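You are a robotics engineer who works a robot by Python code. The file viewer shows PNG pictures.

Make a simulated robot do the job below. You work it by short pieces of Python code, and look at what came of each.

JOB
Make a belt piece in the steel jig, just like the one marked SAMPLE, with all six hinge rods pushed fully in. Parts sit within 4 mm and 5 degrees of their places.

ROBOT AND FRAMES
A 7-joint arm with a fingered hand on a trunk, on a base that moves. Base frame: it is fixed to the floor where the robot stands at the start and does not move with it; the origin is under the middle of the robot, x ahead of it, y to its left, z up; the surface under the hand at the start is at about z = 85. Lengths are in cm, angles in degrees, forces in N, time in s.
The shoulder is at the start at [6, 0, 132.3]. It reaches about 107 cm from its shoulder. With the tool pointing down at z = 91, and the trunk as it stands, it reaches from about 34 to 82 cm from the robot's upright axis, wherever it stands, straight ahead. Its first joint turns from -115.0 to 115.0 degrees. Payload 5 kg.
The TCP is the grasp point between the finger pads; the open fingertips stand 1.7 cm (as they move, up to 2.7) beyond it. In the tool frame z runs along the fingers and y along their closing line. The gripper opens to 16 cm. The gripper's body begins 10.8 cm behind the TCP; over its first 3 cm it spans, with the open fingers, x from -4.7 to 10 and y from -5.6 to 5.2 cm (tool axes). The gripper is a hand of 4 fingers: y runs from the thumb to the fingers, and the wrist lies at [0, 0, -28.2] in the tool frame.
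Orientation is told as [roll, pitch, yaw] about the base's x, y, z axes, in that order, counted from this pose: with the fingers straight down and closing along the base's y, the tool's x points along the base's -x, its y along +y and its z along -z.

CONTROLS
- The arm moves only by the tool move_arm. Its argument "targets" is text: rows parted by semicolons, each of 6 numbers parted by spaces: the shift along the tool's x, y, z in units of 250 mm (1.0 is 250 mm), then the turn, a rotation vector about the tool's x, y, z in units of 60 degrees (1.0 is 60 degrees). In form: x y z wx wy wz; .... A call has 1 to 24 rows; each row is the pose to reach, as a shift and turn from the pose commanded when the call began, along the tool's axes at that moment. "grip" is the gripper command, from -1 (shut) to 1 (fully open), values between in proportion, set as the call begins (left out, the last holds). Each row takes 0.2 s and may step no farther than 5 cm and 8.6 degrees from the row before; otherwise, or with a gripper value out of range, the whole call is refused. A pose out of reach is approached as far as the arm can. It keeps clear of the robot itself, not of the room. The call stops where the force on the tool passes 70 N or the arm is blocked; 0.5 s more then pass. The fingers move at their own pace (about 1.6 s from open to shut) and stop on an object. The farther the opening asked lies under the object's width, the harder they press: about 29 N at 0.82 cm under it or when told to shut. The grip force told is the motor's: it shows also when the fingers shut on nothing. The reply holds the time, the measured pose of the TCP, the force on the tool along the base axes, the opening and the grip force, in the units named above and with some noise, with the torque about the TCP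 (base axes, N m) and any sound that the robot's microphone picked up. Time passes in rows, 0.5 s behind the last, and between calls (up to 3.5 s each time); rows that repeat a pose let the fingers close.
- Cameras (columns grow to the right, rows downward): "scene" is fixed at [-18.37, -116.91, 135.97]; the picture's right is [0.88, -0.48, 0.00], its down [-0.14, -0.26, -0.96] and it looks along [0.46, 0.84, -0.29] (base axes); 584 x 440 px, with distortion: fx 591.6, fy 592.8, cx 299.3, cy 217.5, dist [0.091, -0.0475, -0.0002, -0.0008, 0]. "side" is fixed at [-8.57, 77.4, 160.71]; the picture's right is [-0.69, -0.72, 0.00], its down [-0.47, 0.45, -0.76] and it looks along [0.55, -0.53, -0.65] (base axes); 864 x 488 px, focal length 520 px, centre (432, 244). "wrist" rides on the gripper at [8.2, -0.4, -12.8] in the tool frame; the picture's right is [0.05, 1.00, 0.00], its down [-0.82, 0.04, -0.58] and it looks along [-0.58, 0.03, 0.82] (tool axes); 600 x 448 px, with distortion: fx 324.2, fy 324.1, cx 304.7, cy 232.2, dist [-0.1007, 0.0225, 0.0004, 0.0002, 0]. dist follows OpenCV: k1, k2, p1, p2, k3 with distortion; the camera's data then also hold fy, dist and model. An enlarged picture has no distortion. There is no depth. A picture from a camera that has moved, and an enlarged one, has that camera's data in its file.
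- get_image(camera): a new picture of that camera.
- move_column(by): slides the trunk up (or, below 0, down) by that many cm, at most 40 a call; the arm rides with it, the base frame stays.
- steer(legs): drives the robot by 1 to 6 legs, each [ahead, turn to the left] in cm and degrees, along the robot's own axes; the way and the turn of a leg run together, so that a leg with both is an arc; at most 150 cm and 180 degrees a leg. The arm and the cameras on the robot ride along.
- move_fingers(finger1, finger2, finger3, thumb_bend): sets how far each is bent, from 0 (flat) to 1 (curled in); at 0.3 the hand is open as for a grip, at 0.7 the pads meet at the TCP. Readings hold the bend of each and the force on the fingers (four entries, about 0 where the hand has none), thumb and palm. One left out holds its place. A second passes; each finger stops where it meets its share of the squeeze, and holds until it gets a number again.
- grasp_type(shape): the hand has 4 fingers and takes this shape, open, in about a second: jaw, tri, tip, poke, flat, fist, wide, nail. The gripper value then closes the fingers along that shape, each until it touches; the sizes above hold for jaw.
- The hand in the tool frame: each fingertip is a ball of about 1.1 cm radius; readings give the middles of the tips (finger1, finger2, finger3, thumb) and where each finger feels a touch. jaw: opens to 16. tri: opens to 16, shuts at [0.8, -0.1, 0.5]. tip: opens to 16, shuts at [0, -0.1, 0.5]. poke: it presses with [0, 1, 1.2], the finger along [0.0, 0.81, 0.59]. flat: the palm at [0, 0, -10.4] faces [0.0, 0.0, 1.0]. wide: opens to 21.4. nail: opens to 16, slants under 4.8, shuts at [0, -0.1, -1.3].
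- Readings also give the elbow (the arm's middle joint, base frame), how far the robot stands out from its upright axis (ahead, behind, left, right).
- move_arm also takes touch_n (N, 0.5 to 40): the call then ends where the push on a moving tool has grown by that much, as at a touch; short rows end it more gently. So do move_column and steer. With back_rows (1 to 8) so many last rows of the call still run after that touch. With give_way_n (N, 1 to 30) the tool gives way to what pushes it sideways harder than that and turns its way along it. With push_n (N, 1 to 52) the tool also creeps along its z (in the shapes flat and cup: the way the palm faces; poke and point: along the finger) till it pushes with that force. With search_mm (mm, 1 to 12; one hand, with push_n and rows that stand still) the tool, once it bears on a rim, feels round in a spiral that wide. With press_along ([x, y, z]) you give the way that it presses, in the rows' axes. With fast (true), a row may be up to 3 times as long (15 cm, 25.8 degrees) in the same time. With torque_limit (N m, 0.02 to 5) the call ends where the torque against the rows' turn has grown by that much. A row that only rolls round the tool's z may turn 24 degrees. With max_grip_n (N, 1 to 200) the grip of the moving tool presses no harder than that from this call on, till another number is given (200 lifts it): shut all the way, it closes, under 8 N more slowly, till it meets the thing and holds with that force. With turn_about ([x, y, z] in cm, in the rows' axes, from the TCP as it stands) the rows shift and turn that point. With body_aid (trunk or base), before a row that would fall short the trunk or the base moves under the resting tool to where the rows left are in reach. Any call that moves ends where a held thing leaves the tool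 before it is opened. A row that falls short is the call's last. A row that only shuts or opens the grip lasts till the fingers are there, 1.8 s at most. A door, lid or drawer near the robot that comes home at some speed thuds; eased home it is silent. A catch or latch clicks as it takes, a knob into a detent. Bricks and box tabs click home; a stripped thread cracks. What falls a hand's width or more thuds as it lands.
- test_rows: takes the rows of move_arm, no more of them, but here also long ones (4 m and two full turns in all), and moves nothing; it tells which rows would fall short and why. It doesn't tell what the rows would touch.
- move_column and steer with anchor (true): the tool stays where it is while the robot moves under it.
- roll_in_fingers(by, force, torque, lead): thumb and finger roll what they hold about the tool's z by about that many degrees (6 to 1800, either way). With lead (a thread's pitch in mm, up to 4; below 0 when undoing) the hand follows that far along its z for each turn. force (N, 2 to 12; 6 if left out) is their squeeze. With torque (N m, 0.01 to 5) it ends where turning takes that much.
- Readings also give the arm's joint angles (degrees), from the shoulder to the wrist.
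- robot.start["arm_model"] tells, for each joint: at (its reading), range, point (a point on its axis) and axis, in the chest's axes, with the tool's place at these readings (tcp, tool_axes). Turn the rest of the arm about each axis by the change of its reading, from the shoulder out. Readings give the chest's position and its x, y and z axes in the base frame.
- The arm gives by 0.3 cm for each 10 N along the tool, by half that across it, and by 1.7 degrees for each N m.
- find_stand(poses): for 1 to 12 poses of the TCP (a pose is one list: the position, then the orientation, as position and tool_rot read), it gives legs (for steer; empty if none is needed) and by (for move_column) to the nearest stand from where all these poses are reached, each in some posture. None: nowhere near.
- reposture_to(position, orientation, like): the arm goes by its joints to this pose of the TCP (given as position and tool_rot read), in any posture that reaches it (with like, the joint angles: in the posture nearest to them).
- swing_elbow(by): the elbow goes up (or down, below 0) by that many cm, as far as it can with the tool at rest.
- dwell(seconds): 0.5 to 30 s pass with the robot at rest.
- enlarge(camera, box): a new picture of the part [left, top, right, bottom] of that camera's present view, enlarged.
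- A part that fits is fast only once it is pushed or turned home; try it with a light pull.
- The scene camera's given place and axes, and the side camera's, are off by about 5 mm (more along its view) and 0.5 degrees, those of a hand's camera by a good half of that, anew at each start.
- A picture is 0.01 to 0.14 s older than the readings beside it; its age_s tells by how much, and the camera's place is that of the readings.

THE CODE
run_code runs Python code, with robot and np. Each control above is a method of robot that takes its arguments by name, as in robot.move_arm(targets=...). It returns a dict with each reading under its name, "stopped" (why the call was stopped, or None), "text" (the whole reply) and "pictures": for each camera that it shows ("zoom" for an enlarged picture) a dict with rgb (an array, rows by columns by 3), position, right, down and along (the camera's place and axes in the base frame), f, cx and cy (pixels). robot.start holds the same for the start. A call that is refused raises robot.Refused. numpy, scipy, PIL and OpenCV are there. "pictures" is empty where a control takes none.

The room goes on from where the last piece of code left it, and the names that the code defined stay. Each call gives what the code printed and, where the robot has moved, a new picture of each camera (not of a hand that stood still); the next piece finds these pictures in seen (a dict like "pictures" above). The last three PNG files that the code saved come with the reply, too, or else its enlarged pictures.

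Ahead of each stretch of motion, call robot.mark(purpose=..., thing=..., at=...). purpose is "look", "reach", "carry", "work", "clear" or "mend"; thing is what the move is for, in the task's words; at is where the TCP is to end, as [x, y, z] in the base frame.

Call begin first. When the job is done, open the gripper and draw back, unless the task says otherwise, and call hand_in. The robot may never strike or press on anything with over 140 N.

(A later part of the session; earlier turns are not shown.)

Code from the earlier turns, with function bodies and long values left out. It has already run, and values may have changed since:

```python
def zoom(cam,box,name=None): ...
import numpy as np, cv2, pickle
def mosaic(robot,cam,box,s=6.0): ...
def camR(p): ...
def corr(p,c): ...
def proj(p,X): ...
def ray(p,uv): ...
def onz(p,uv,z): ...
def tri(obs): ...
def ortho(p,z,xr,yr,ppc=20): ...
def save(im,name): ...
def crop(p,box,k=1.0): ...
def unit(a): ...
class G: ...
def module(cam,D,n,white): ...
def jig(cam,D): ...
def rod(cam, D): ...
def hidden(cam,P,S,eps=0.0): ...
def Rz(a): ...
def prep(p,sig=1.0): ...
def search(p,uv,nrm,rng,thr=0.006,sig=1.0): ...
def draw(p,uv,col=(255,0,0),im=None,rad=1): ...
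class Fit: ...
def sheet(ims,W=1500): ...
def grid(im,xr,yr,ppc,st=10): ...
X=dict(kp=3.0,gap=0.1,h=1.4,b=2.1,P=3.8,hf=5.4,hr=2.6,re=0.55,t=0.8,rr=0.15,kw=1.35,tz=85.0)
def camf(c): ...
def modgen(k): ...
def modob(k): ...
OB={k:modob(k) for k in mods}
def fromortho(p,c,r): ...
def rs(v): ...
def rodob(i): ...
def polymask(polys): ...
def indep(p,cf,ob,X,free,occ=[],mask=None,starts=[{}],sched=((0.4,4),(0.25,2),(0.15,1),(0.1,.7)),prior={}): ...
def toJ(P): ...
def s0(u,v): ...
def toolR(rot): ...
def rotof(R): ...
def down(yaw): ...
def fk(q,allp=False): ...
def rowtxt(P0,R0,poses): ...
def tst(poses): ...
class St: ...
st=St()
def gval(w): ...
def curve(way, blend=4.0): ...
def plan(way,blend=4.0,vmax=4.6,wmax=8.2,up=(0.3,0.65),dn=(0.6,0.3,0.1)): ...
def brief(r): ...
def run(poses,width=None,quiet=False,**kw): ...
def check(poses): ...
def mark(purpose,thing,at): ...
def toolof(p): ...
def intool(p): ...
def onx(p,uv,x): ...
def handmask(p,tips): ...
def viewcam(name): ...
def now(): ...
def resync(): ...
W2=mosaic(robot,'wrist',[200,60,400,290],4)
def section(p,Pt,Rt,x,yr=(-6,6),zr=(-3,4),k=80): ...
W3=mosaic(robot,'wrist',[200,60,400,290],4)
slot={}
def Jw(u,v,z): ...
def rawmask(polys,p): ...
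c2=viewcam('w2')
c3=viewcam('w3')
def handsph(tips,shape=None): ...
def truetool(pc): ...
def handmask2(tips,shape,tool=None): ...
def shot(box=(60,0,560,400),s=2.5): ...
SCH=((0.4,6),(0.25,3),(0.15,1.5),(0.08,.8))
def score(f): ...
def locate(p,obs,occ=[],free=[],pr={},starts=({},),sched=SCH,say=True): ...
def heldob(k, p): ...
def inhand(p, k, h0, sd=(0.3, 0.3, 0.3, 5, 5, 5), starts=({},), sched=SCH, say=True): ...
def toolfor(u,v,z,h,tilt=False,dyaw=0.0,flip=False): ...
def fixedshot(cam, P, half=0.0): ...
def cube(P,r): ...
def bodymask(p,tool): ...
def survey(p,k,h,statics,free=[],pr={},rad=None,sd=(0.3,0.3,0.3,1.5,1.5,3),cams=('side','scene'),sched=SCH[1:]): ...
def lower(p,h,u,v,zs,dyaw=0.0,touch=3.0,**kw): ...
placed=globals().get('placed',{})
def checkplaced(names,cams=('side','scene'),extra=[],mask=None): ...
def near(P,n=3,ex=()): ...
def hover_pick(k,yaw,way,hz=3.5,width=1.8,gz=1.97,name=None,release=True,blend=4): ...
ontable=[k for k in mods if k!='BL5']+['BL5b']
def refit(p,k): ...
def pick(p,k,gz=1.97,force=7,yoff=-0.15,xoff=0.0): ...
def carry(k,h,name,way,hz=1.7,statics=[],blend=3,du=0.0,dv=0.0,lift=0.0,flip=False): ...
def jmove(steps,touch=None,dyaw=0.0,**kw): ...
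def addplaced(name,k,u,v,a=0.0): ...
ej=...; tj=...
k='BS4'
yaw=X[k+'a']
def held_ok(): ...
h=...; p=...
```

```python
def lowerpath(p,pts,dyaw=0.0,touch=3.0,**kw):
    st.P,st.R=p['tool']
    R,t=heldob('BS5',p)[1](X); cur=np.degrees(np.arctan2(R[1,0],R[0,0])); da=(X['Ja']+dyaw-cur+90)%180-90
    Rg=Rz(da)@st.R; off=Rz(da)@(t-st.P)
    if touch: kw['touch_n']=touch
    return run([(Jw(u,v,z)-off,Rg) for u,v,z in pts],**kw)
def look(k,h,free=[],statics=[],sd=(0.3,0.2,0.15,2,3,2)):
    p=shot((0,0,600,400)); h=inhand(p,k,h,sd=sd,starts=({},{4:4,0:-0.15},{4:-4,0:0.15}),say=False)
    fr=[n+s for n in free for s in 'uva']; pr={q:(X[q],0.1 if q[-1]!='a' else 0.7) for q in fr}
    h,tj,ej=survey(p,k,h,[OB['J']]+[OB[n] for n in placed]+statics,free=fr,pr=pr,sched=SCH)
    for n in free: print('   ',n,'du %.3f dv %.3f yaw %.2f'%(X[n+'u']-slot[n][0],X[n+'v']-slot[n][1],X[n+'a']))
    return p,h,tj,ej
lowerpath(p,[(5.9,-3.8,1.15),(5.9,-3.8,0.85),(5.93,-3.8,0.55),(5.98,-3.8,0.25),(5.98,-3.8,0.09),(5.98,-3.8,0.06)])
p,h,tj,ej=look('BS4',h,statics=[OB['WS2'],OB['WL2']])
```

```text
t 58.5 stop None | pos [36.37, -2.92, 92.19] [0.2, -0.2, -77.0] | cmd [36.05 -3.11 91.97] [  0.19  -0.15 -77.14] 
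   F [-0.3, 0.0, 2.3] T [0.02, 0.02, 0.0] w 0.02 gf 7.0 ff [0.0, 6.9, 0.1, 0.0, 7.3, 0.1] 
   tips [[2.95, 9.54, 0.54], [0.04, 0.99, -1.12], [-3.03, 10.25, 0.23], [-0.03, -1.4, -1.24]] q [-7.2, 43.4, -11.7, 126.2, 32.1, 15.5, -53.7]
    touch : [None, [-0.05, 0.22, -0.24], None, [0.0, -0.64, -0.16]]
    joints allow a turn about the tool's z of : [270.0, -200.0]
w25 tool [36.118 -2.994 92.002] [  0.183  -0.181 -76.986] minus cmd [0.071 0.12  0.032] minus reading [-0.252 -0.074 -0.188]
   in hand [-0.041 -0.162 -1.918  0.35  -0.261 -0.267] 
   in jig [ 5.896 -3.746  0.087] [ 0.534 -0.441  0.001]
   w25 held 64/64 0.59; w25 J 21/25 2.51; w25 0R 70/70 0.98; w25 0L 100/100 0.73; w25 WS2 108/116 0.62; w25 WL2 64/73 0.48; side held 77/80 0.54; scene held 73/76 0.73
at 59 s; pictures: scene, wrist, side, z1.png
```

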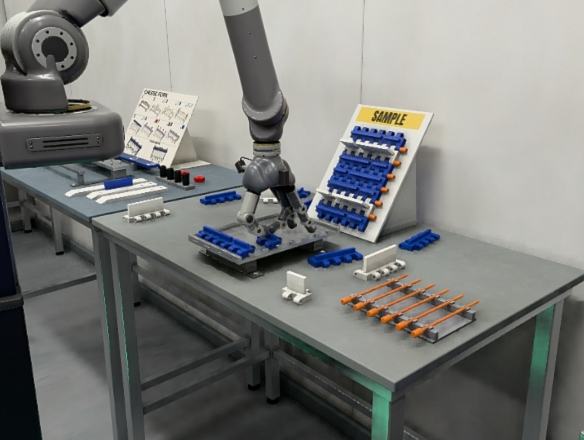

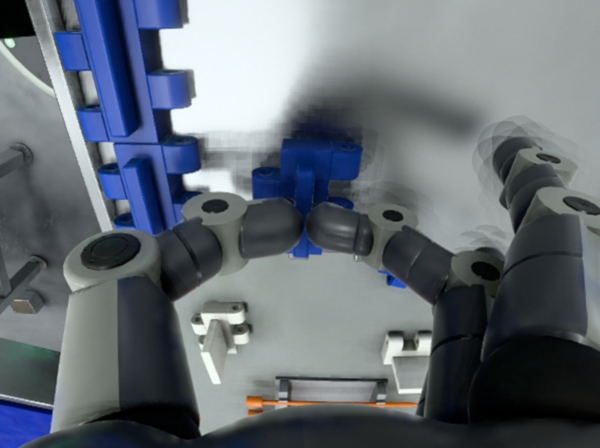

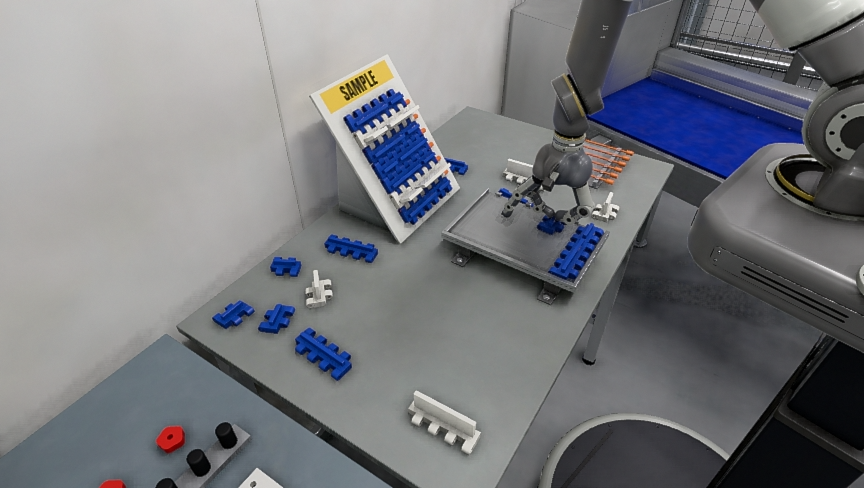

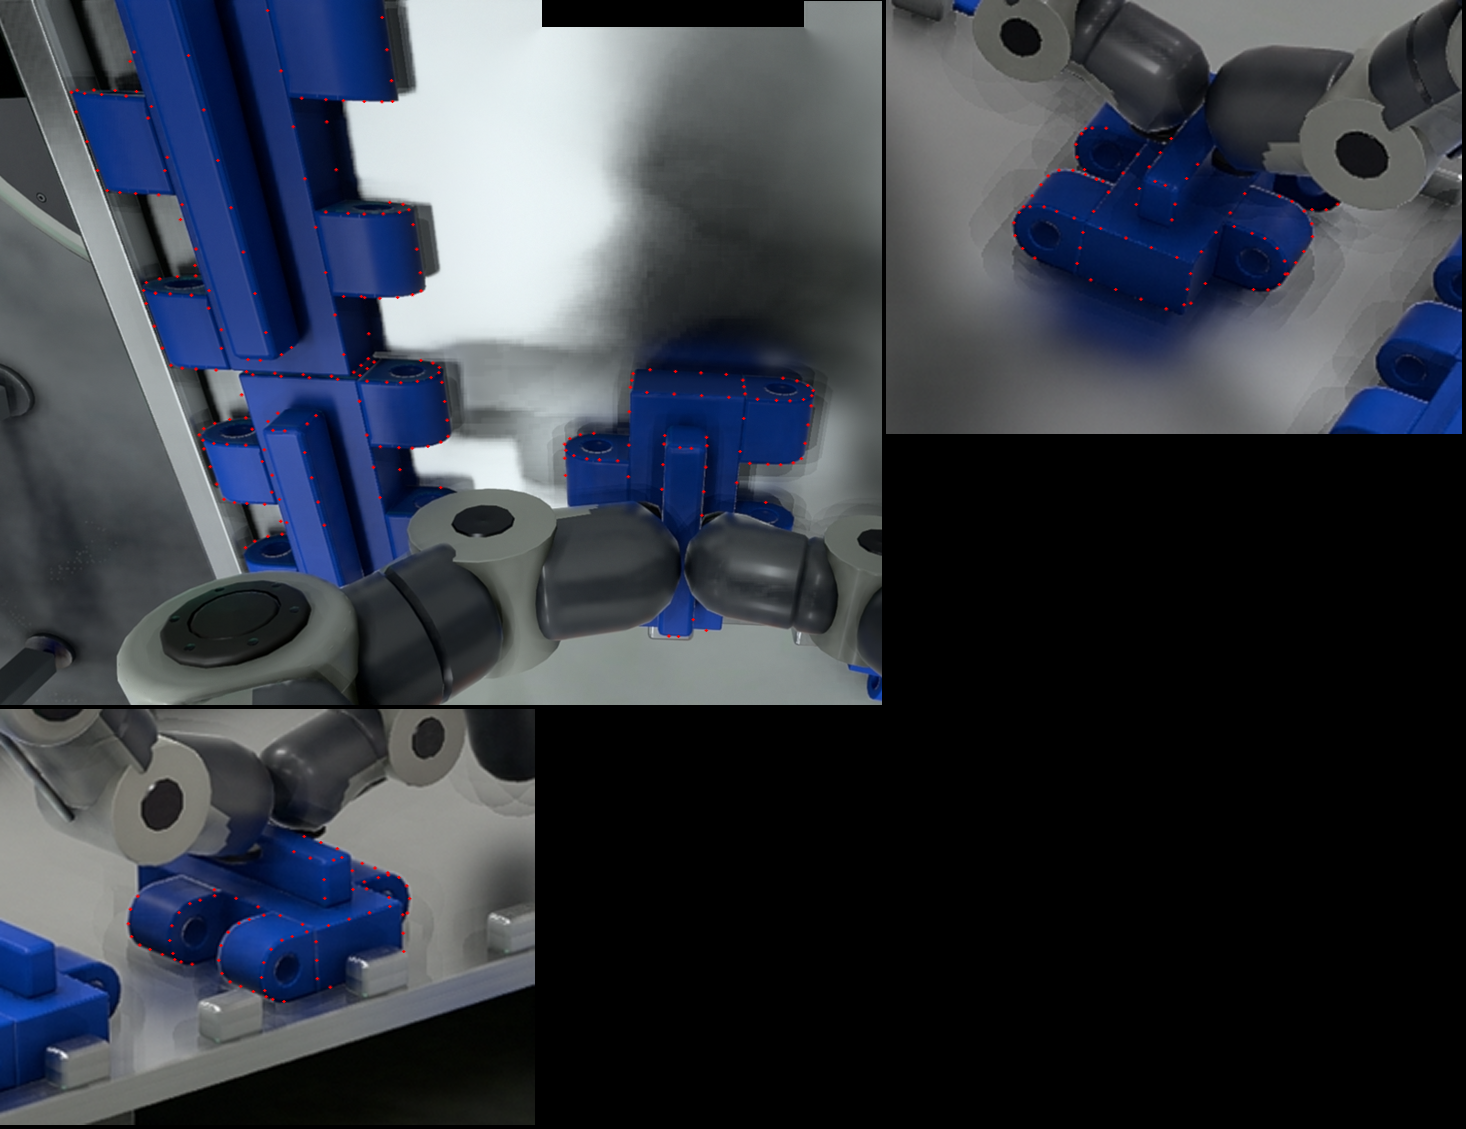

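```python
st.P,st.R=p['tool']
jmove([(0.09,-0.05,0.03)]*2)
p,h,tj,ej=look('BS4',h,statics=[OB['WS2'],OB['WL2']])
st.P,st.R=p['tool']; addplaced('2R','BS4',tj[0],tj[1],ej[2])
src=open('lib9.py').read().replace("[OB[k]]+near(tg,2,[k])","[OB[k]]+near(tg,5,[k])")
exec(src[src.index('def hover_pick'):])
k='BL2'; yaw=X[k+'a']
if abs(tj[0]-6)<0.1:
    p=hover_pick(k,yaw,[(st.P+[0,0,5],st.R),(np.array([X[k+'x'],X[k+'y'],97]),down(yaw))],name='long blue module')
    if p is not None: checkplaced(['2R'])
```

```text
t 59.0 stop None | pos [36.32, -2.87, 92.01] [0.2, -0.2, -77.0] | cmd [36.09 -3.09 92.03] [  0.18  -0.18 -76.99] 
   F [-0.2, 0.7, 0.6] T [-0.01, 0.01, 0.02] w 0.02 gf 6.6 ff [0.0, 6.8, 0.0, 0.0, 6.6, 0.0] 
   tips [[2.95, 9.54, 0.54], [0.04, 0.99, -1.12], [-3.03, 10.25, 0.23], [-0.03, -1.4, -1.24]] q [-7.0, 43.4, -11.6, 126.2, 32.1, 15.4, -53.8]
    touch : [None, [0.05, 0.25, -0.16], None, [-0.06, -0.58, -0.19]]
    joints allow a turn about the tool's z of : [270.0, -200.0]
w26 tool [36.098 -3.038 91.965] [  0.142  -0.136 -76.997] minus cmd [ 0.009  0.055 -0.067] minus reading [-0.222 -0.168 -0.045]
   in hand [-0.037 -0.188 -1.92  -0.463 -0.362 -0.216] 
   in jig [ 5.937 -3.803  0.047] [-0.32  -0.497  0.04 ]
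   w26 held 61/61 0.56; w26 J 20/25 2.27; w26 0R 70/70 1.23; w26 0L 100/100 0.71; w26 WS2 106/116 0.75; w26 WL2 61/71 0.38; side held 76/78 0.42; scene held 71/74 0.72
20 rows: every row is in reach
t 64.9 stop None | pos [46.21, 51.3, 90.48] [-0.2, 0.0, 8.7] | cmd [45.7  51.31 90.53] [-0.   0.   8.8] 
   F [-0.4, 0.0, -0.1] T [0.0, 0.01, 0.0] w 1.74 gf 0.1 ff [0.0, 0.0, 0.1, 0.1, 0.1, 0.0] 
   tips [[2.99, 12.55, -1.44], [0.1, 1.99, -1.13], [-3.0, 11.78, -1.0], [-0.07, -2.1, -1.28]] q [-48.2, 74.1, -5.5, 53.0, -10.3, 62.4, -72.9]
    joints allow a turn about the tool's z of : [280.0, -110.0]
w27 tool [46.223 51.518 90.469] [-0.039  0.049  8.703] | minus cmd [ 0.519  0.204 -0.056] [-0.039  0.049 -0.098] | minus reading [ 0.013  0.218 -0.011]
   BL2 151/151 0.34; BS2 116/118 0.41; WS1 30/32 0.56; BS1 88/88 0.33; BS3 6/6 0.69
  placed 2R du -0.056 dv -0.030 yaw 0.18 ['130/131 0.44', '97/100 0.43']
at 65 s; pictures: scene, wrist, side, z1.png, z2.png
```

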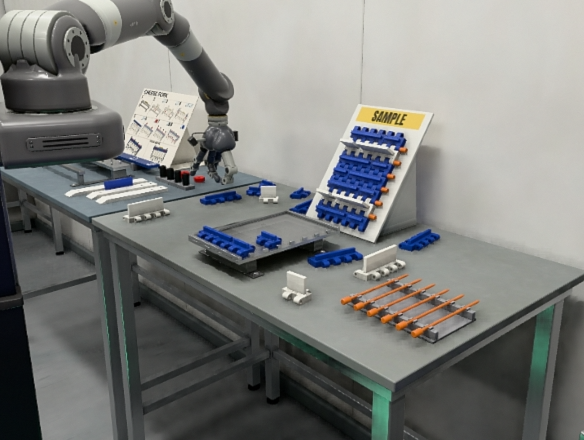

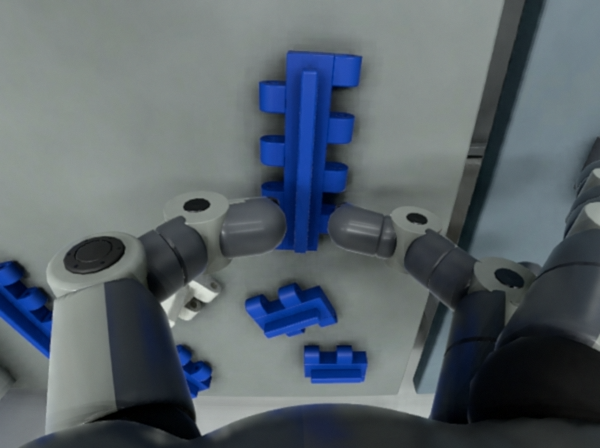

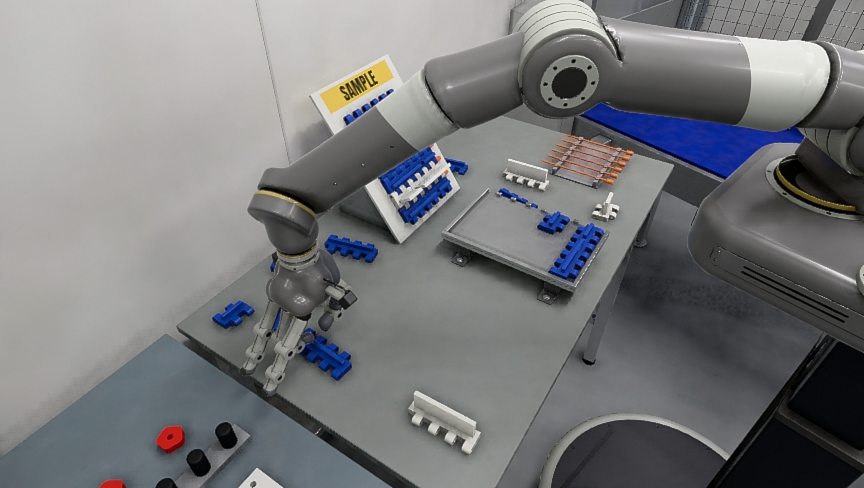

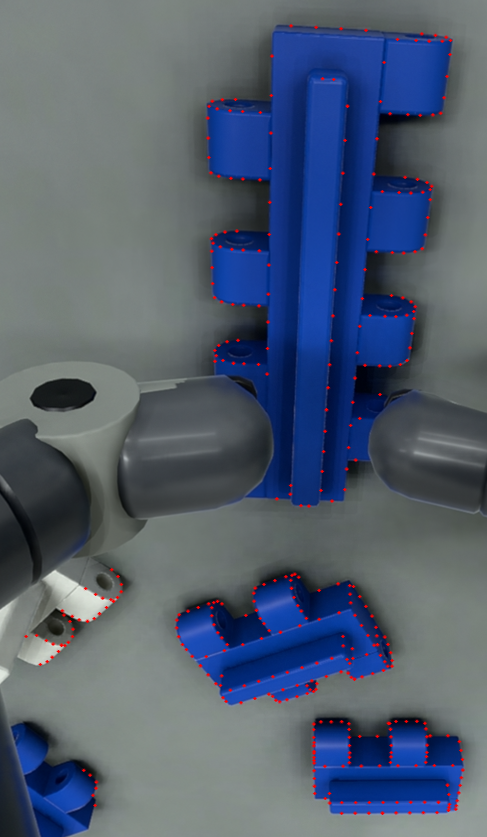

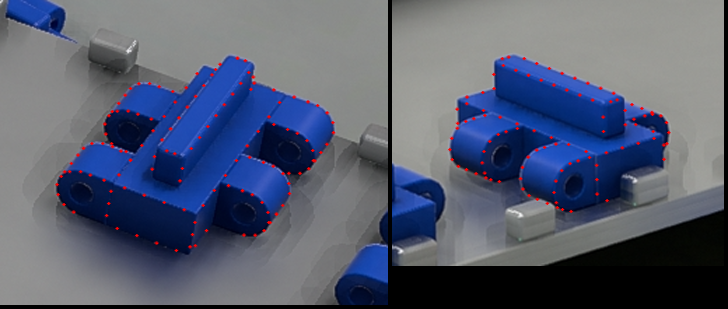

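```python
EJ=np.array([-0.2,-0.13,-0.1])
def rebase(e=(0,0,0)): st.P=np.array(st.r['position'])+e; st.R=toolR(st.r['tool_rot'])
h=pick(p,'BL2')
if held_ok() and -2.12<h[2]<-1.85:
    rebase(EJ)
    p,h=carry('BL2',h,'2L',[(st.P+[0,0,10.5],st.R),None],statics=[OB['WS2'],OB['WL2']],blend=[5,3],hz=1.7,du=-0.3)
```

```text
w27 tool [46.199 51.519 90.481] [-0.044  0.038  8.689] | minus cmd [ 0.495  0.204 -0.044] [-0.044  0.038 -0.112] | minus reading [-0.011  0.219  0.001]
   BL2 151/151 0.35; BS2 116/118 0.36; WS1 30/32 0.44; BS1 88/88 0.32; BS3 6/6 0.87
t 67.6 stop None | pos [45.54, 51.36, 87.02] [-0.2, 0.0, 8.7] | cmd [45.66 51.46 87.03] [0.  0.  8.8] 
   F [-0.3, -0.2, 0.6] T [-0.01, -0.01, 0.01] w 0.0 gf 7.1 ff [0.0, 6.1, 0.0, 0.0, 5.7, 0.0] 
   tips [[3.02, 11.53, -0.75], [0.01, 0.95, -1.22], [-3.04, 11.32, -0.48], [0.01, -1.5, -1.41]] q [-48.3, 77.3, -5.1, 51.9, -9.8, 59.7, -71.6]
    mean force : [-0.18, -0.02, 0.57]
    touch : [None, [0.03, 0.17, -0.31], None, [0.04, -0.57, -0.22]]
    joints allow a turn about the tool's z of : [270.0, -110.0]
w28 in hand [ 0.057 -0.199 -1.905  0.245 -0.325 -0.078] sd [0.016 0.01  0.029 0.311 0.267 0.09 ] 134 / 134 0.60 px
20 rows: every row is in reach
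t 71.8 stop None | pos [34.3, 6.07, 93.69] [-0.2, -0.1, -77.4] | cmd [34.06  6.06 93.6 ] [  0.     0.   -77.18] 
   F [-0.3, -0.6, -1.0] T [-0.01, 0.0, 0.04] w 0.0 gf 7.9 ff [0.0, 5.3, 0.0, 0.0, 5.3, 0.1] 
   tips [[2.94, 9.45, 0.35], [0.01, 0.95, -1.22], [-3.02, 9.55, 0.45], [0.01, -1.5, -1.41]] q [-21.0, 40.3, -12.5, 129.3, 31.7, 15.9, -40.4]
    touch : [None, [0.07, 0.2, -0.19], None, [0.07, -0.62, -0.16]]
    joints allow a turn about the tool's z of : [260.0, -220.0]
w29 tool [34.068  5.998 93.606] [ -0.248   0.007 -77.209] | minus cmd [ 0.01  -0.064  0.004] [-0.248  0.007 -0.033] | minus reading [-0.232 -0.072 -0.084]
   J 136/138 0.61; 0R 33/33 0.50; 0L 142/142 0.86; 2R 91/91 0.54; WS2 107/111 0.57; WL2 71/79 0.56
w29 in hand [ 0.06  -0.194 -1.919  0.349  0.052 -0.172] sd [0.023 0.015 0.041 0.46  0.346 0.127] 142 / 143 0.49 px
w29 tool [34.064  6.005 93.61 ] [ -0.261   0.005 -77.202] minus cmd [ 0.005 -0.057  0.008] minus reading [-0.236 -0.065 -0.08 ]
   in hand [ 0.058 -0.198 -1.924  0.255  0.099 -0.182] 
   in jig [-3.242 -3.815  1.69 ] [-0.006  0.103 -0.129]
   w29 held 142/143 0.57; w29 J 136/138 0.77; w29 0R 34/35 0.44; w29 0L 142/142 0.91; w29 2R 92/92 0.55; w29 WS2 106/111 0.57; w29 WL2 71/79 0.56; side held 142/146 0.39; scene held 120/124 0.55
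at 72 s; pictures: scene, wrist, side, z1.png
```

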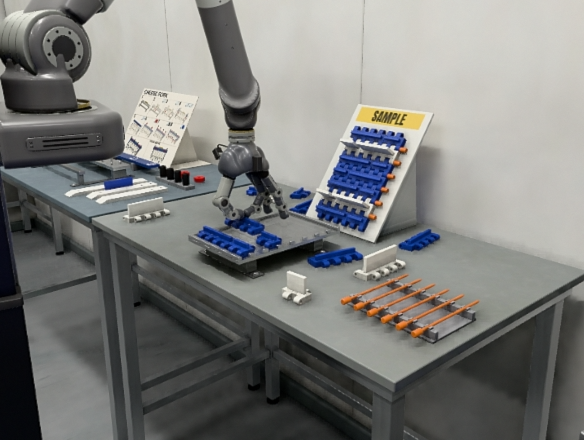

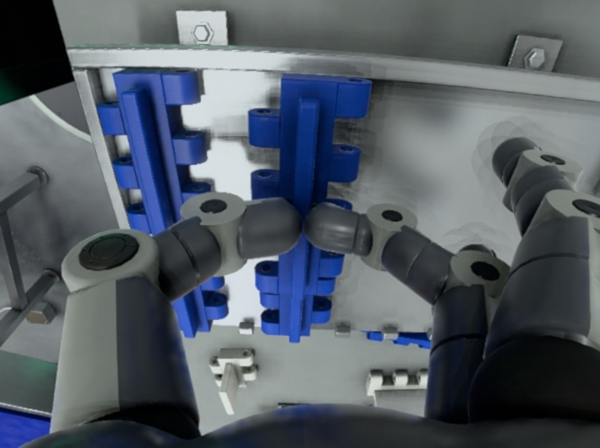

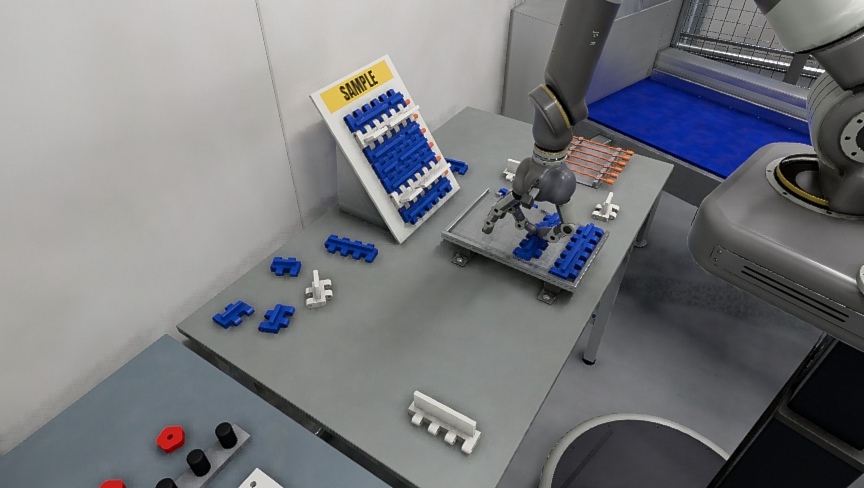

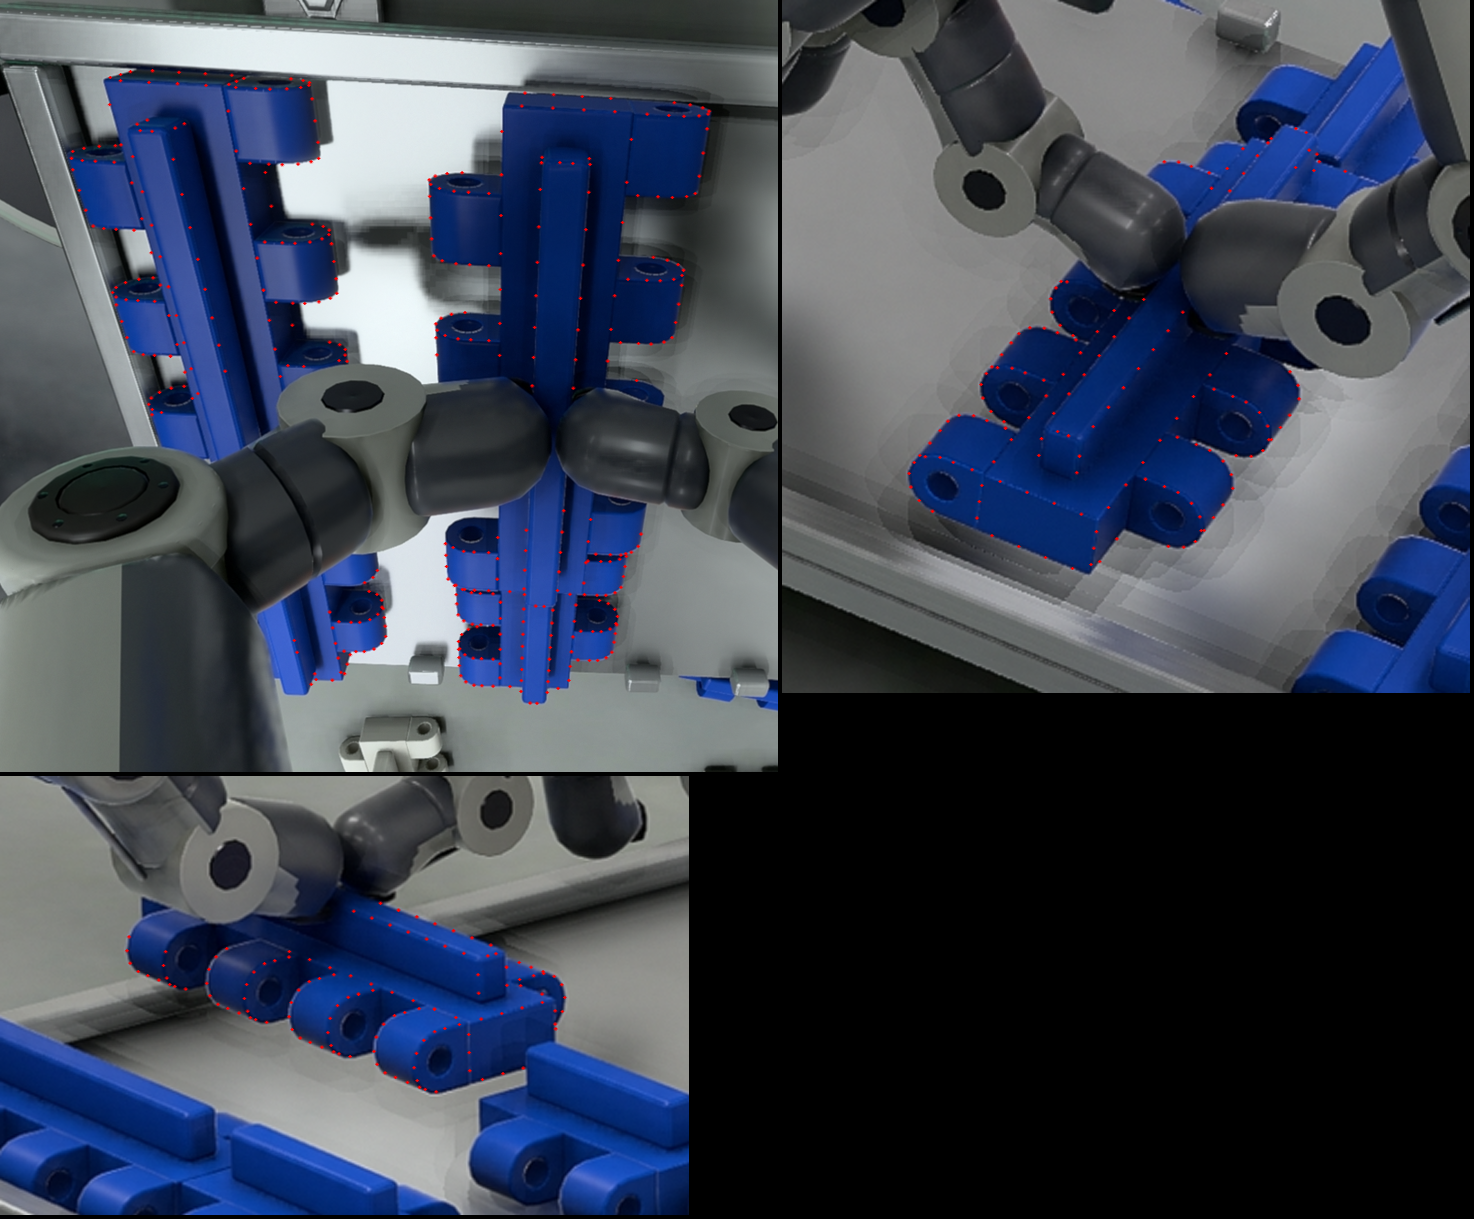

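```python
v=-3.81
lowerpath(p,[(-3.26,v,1.45),(-3.26,v,1.15),(-3.05,v,1.08),(-2.99,v,0.95),(-2.99,v,0.65),(-2.99,v,0.3),(-2.99,v,0.12),(-2.99,v,0.08)])
p,h,tj,ej=look('BL2',h,free=['2R'],statics=[OB['WS2'],OB['WL2']])
```

```text
t 73.7 stop None | pos [34.26, 5.63, 92.07] [-0.2, 0.0, -77.4] | cmd [34.12  5.76 92.  ] [ -0.26   0.   -77.07] 
   F [-0.5, -0.3, 0.0] T [-0.05, -0.03, -0.01] w 0.0 gf 7.1 ff [0.0, 5.8, 0.0, 0.1, 5.9, 0.0] 
   tips [[2.94, 9.45, 0.35], [0.01, 0.95, -1.22], [-3.02, 9.55, 0.45], [0.01, -1.5, -1.41]] q [-18.3, 42.7, -10.2, 128.6, 32.8, 13.5, -41.2]
    touch : [None, [-0.03, 0.21, -0.29], None, [0.01, -0.67, -0.27]]
    joints allow a turn about the tool's z of : [260.0, -220.0]
w30 tool [34.097  5.601 91.988] [ -0.225  -0.021 -77.249] minus cmd [-0.027 -0.16  -0.012] minus reading [-0.163 -0.029 -0.082]
   in hand [ 0.054 -0.201 -1.906  0.132  0.077 -0.191] 
   in jig [-2.844 -3.874  0.085] [-0.093  0.055 -0.186]
   w30 held 145/145 0.61; w30 J 118/122 0.63; w30 0R 35/35 0.47; w30 0L 129/129 1.12; w30 2R 107/107 0.48; w30 WS2 72/76 0.57; w30 WL2 42/46 0.50; side held 136/138 0.52; side 2R 53/53 0.64; scene held 104/106 0.47; scene 2R 93/100 0.44
    2R du 0.079 dv -0.017 yaw -0.04
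at 74 s; pictures: scene, wrist, side, z1.png
```

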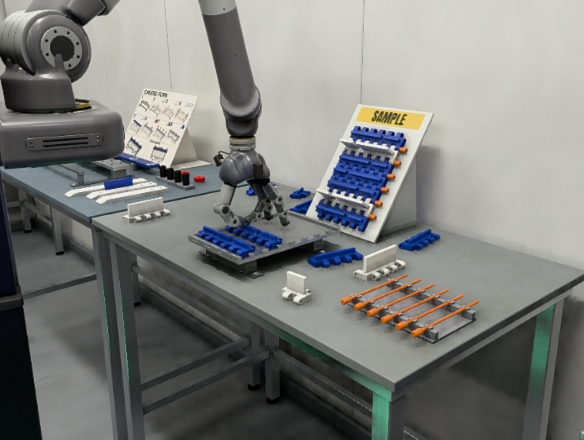

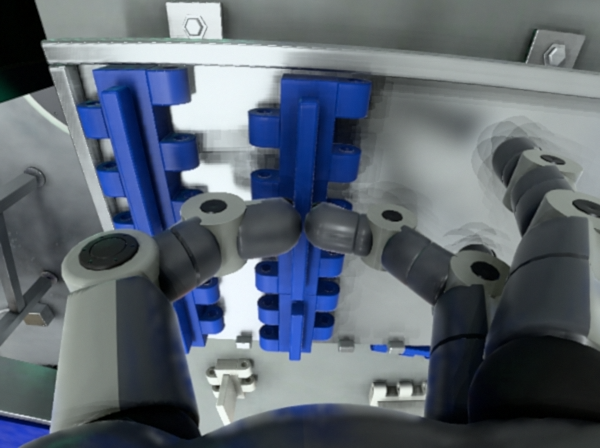

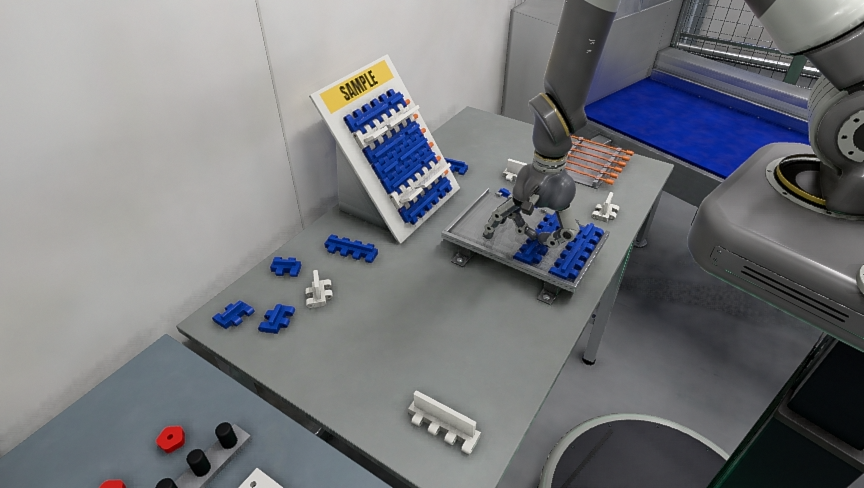

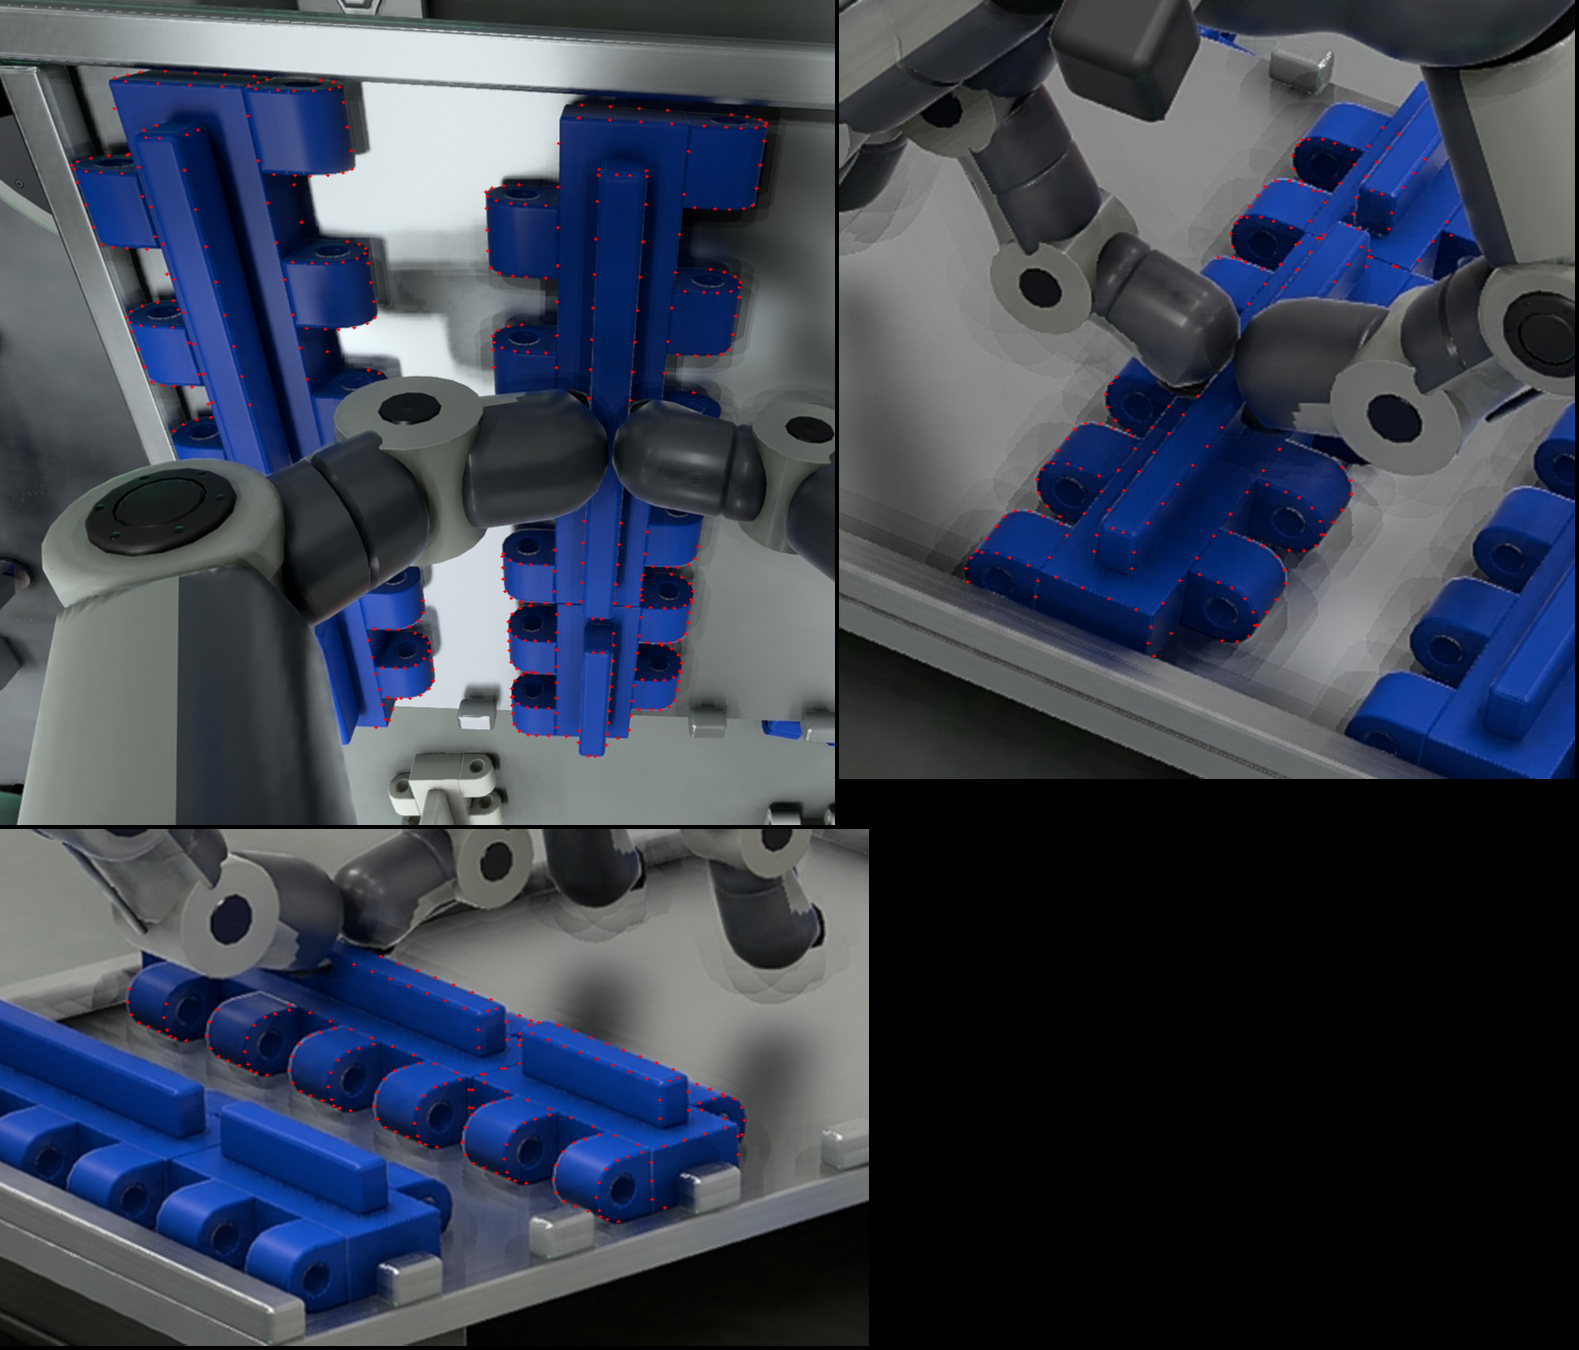

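```python
Z=mosaic(robot,'wrist',[240,65,385,345],6); Z.update(name=p['name'],cf=p['cf'],mask=p['mask'])
X2=dict(X); X2['kp']=3.0; f=Fit(X2); ho=heldob('BL2',p)
W2['cf']=c2; W3['cf']=c3
m2=handmask2([[3.0,2.1,0.59],[-0.03,2.15,0.65],[-3.01,2.11,0.61],[-0.07,-2.28,0.4]],'jaw')
X2.update(w2_0=0.1,w2_2=0.08)
f.views=[(Z,p['cf'],[ho],[],p['mask']),(W2,c2,[OB['BL5']],[],m2)]
q=st.views['w28']; f.views.append((q,q['cf'],[heldob('BL2',q)],[],q['mask']))
q=st.views['w17']; f.views.append((q,q['cf'],[heldob('BL3',q)],[],q['mask']))
fr=[p['name']+'h%d'%i for i in range(6)]+['w2_%d'%i for i in range(6)]+[n+'h%d'%i for i in range(6) for n in ('w28','w17')]
for rng,sg in SCH: f.match(rng); f.solve(fr,{k:(X2[k],0.3 if k[-1] in '012' else 1) for k in fr},sig=sg)
for i in range(2): f.match(0.06,kinds=(0,1)); f.solve(fr+['gap','h','b','kw','t','hr','P','re'],{k:(X2[k],0.3 if k[-1] in '012' else 1) for k in fr},sig=0.8)
print({k:(round(float(X2[k]),3),round(float(f.sd[k]),3)) for k in ['gap','h','b','kw','t','hr','P','re']})
save(Z['rgb'],'z1.png')
s=zoom('side',[345,110,440,164]); save(s['rgb'],'z2.png')
```

```text
{'gap': (0.084, 0.021), 'h': (1.335, 0.056), 'b': (2.288, 0.01), 'kw': (1.386, 0.008), 't': (0.812, 0.007), 'hr': (2.457, 0.057), 'P': (3.818, 0.049), 're': (0.612, 0.016)}
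at 74 s; pictures: z1.png, z2.png
```

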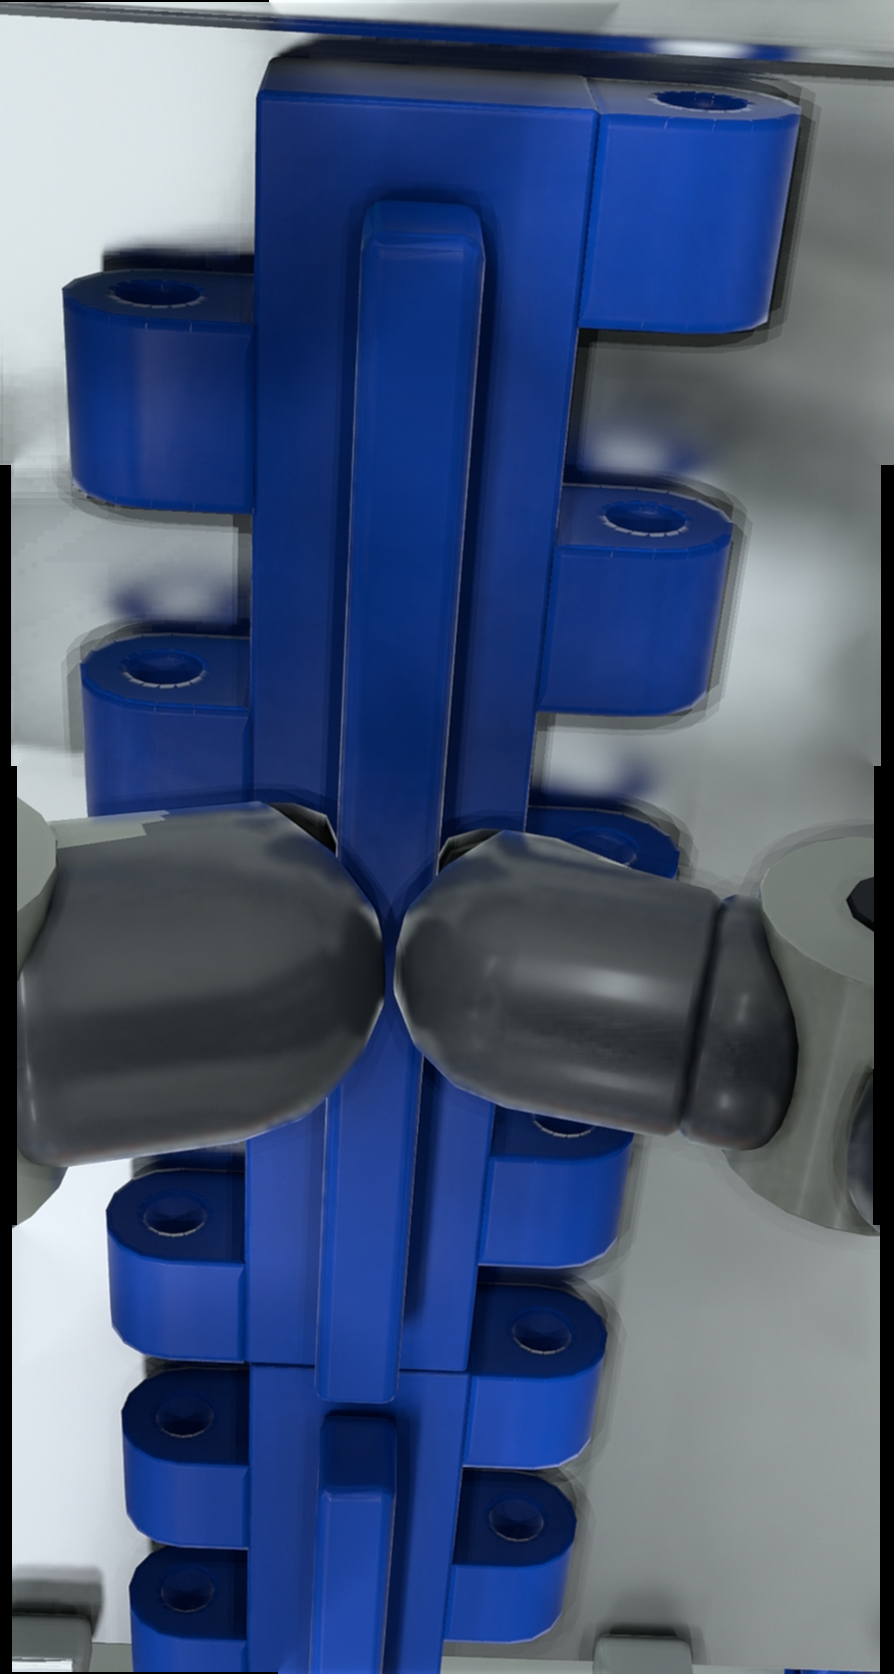

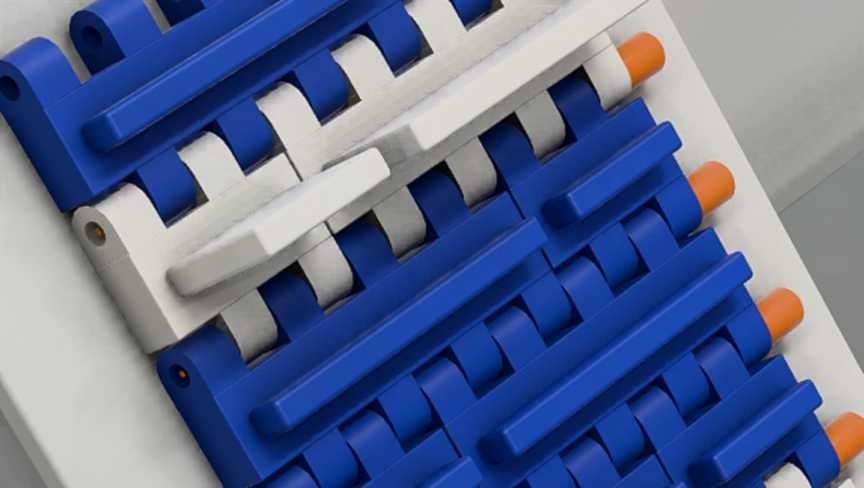

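```python
st.P,st.R=p['tool']
jmove([(-0.14,0.07,0.01)]*2,dyaw=0.15)
p,h,tj,ej=look('BL2',h,free=['2R'],statics=[OB['WS2'],OB['WL2']])
```

```text
t 74.2 stop None | pos [34.45, 6.03, 91.92] [-0.1, 0.2, -76.9] | cmd [34.13  5.75 92.  ] [ -0.23  -0.02 -77.1 ] 
   F [0.4, -0.9, 1.3] T [0.01, -0.03, -0.03] w 0.0 gf 6.7 ff [0.1, 6.0, 0.0, 0.1, 6.1, 0.0] 
   tips [[2.94, 9.45, 0.35], [0.01, 0.95, -1.22], [-3.02, 9.55, 0.45], [0.01, -1.5, -1.41]] q [-17.9, 42.6, -9.6, 128.6, 32.9, 13.1, -41.4]
    touch : [None, [-0.12, 0.18, -0.16], None, [-0.11, -0.59, -0.19]]
    joints allow a turn about the tool's z of : [260.0, -220.0]
w31 tool [34.148  5.855 91.949] [  0.035   0.31  -76.788] minus cmd [ 0.013  0.102 -0.049] minus reading [-0.302 -0.175  0.029]
   in hand [ 0.081 -0.222 -1.904 -0.42  -0.514 -0.193] 
   in jig [-3.063 -3.779  0.048] [-0.387 -0.204  0.273]
   w31 held 134/134 0.62; w31 J 121/124 0.78; w31 0R 34/34 0.64; w31 0L 127/127 1.17; w31 2R 106/107 0.46; w31 WS2 64/69 0.47; w31 WL2 33/37 0.82; side held 135/136 0.44; side 2R 48/49 0.48; scene held 106/111 0.45; scene 2R 97/101 0.53
    2R du 0.101 dv -0.018 yaw -0.14
at 74 s; pictures: scene, wrist, side, z1.png
```

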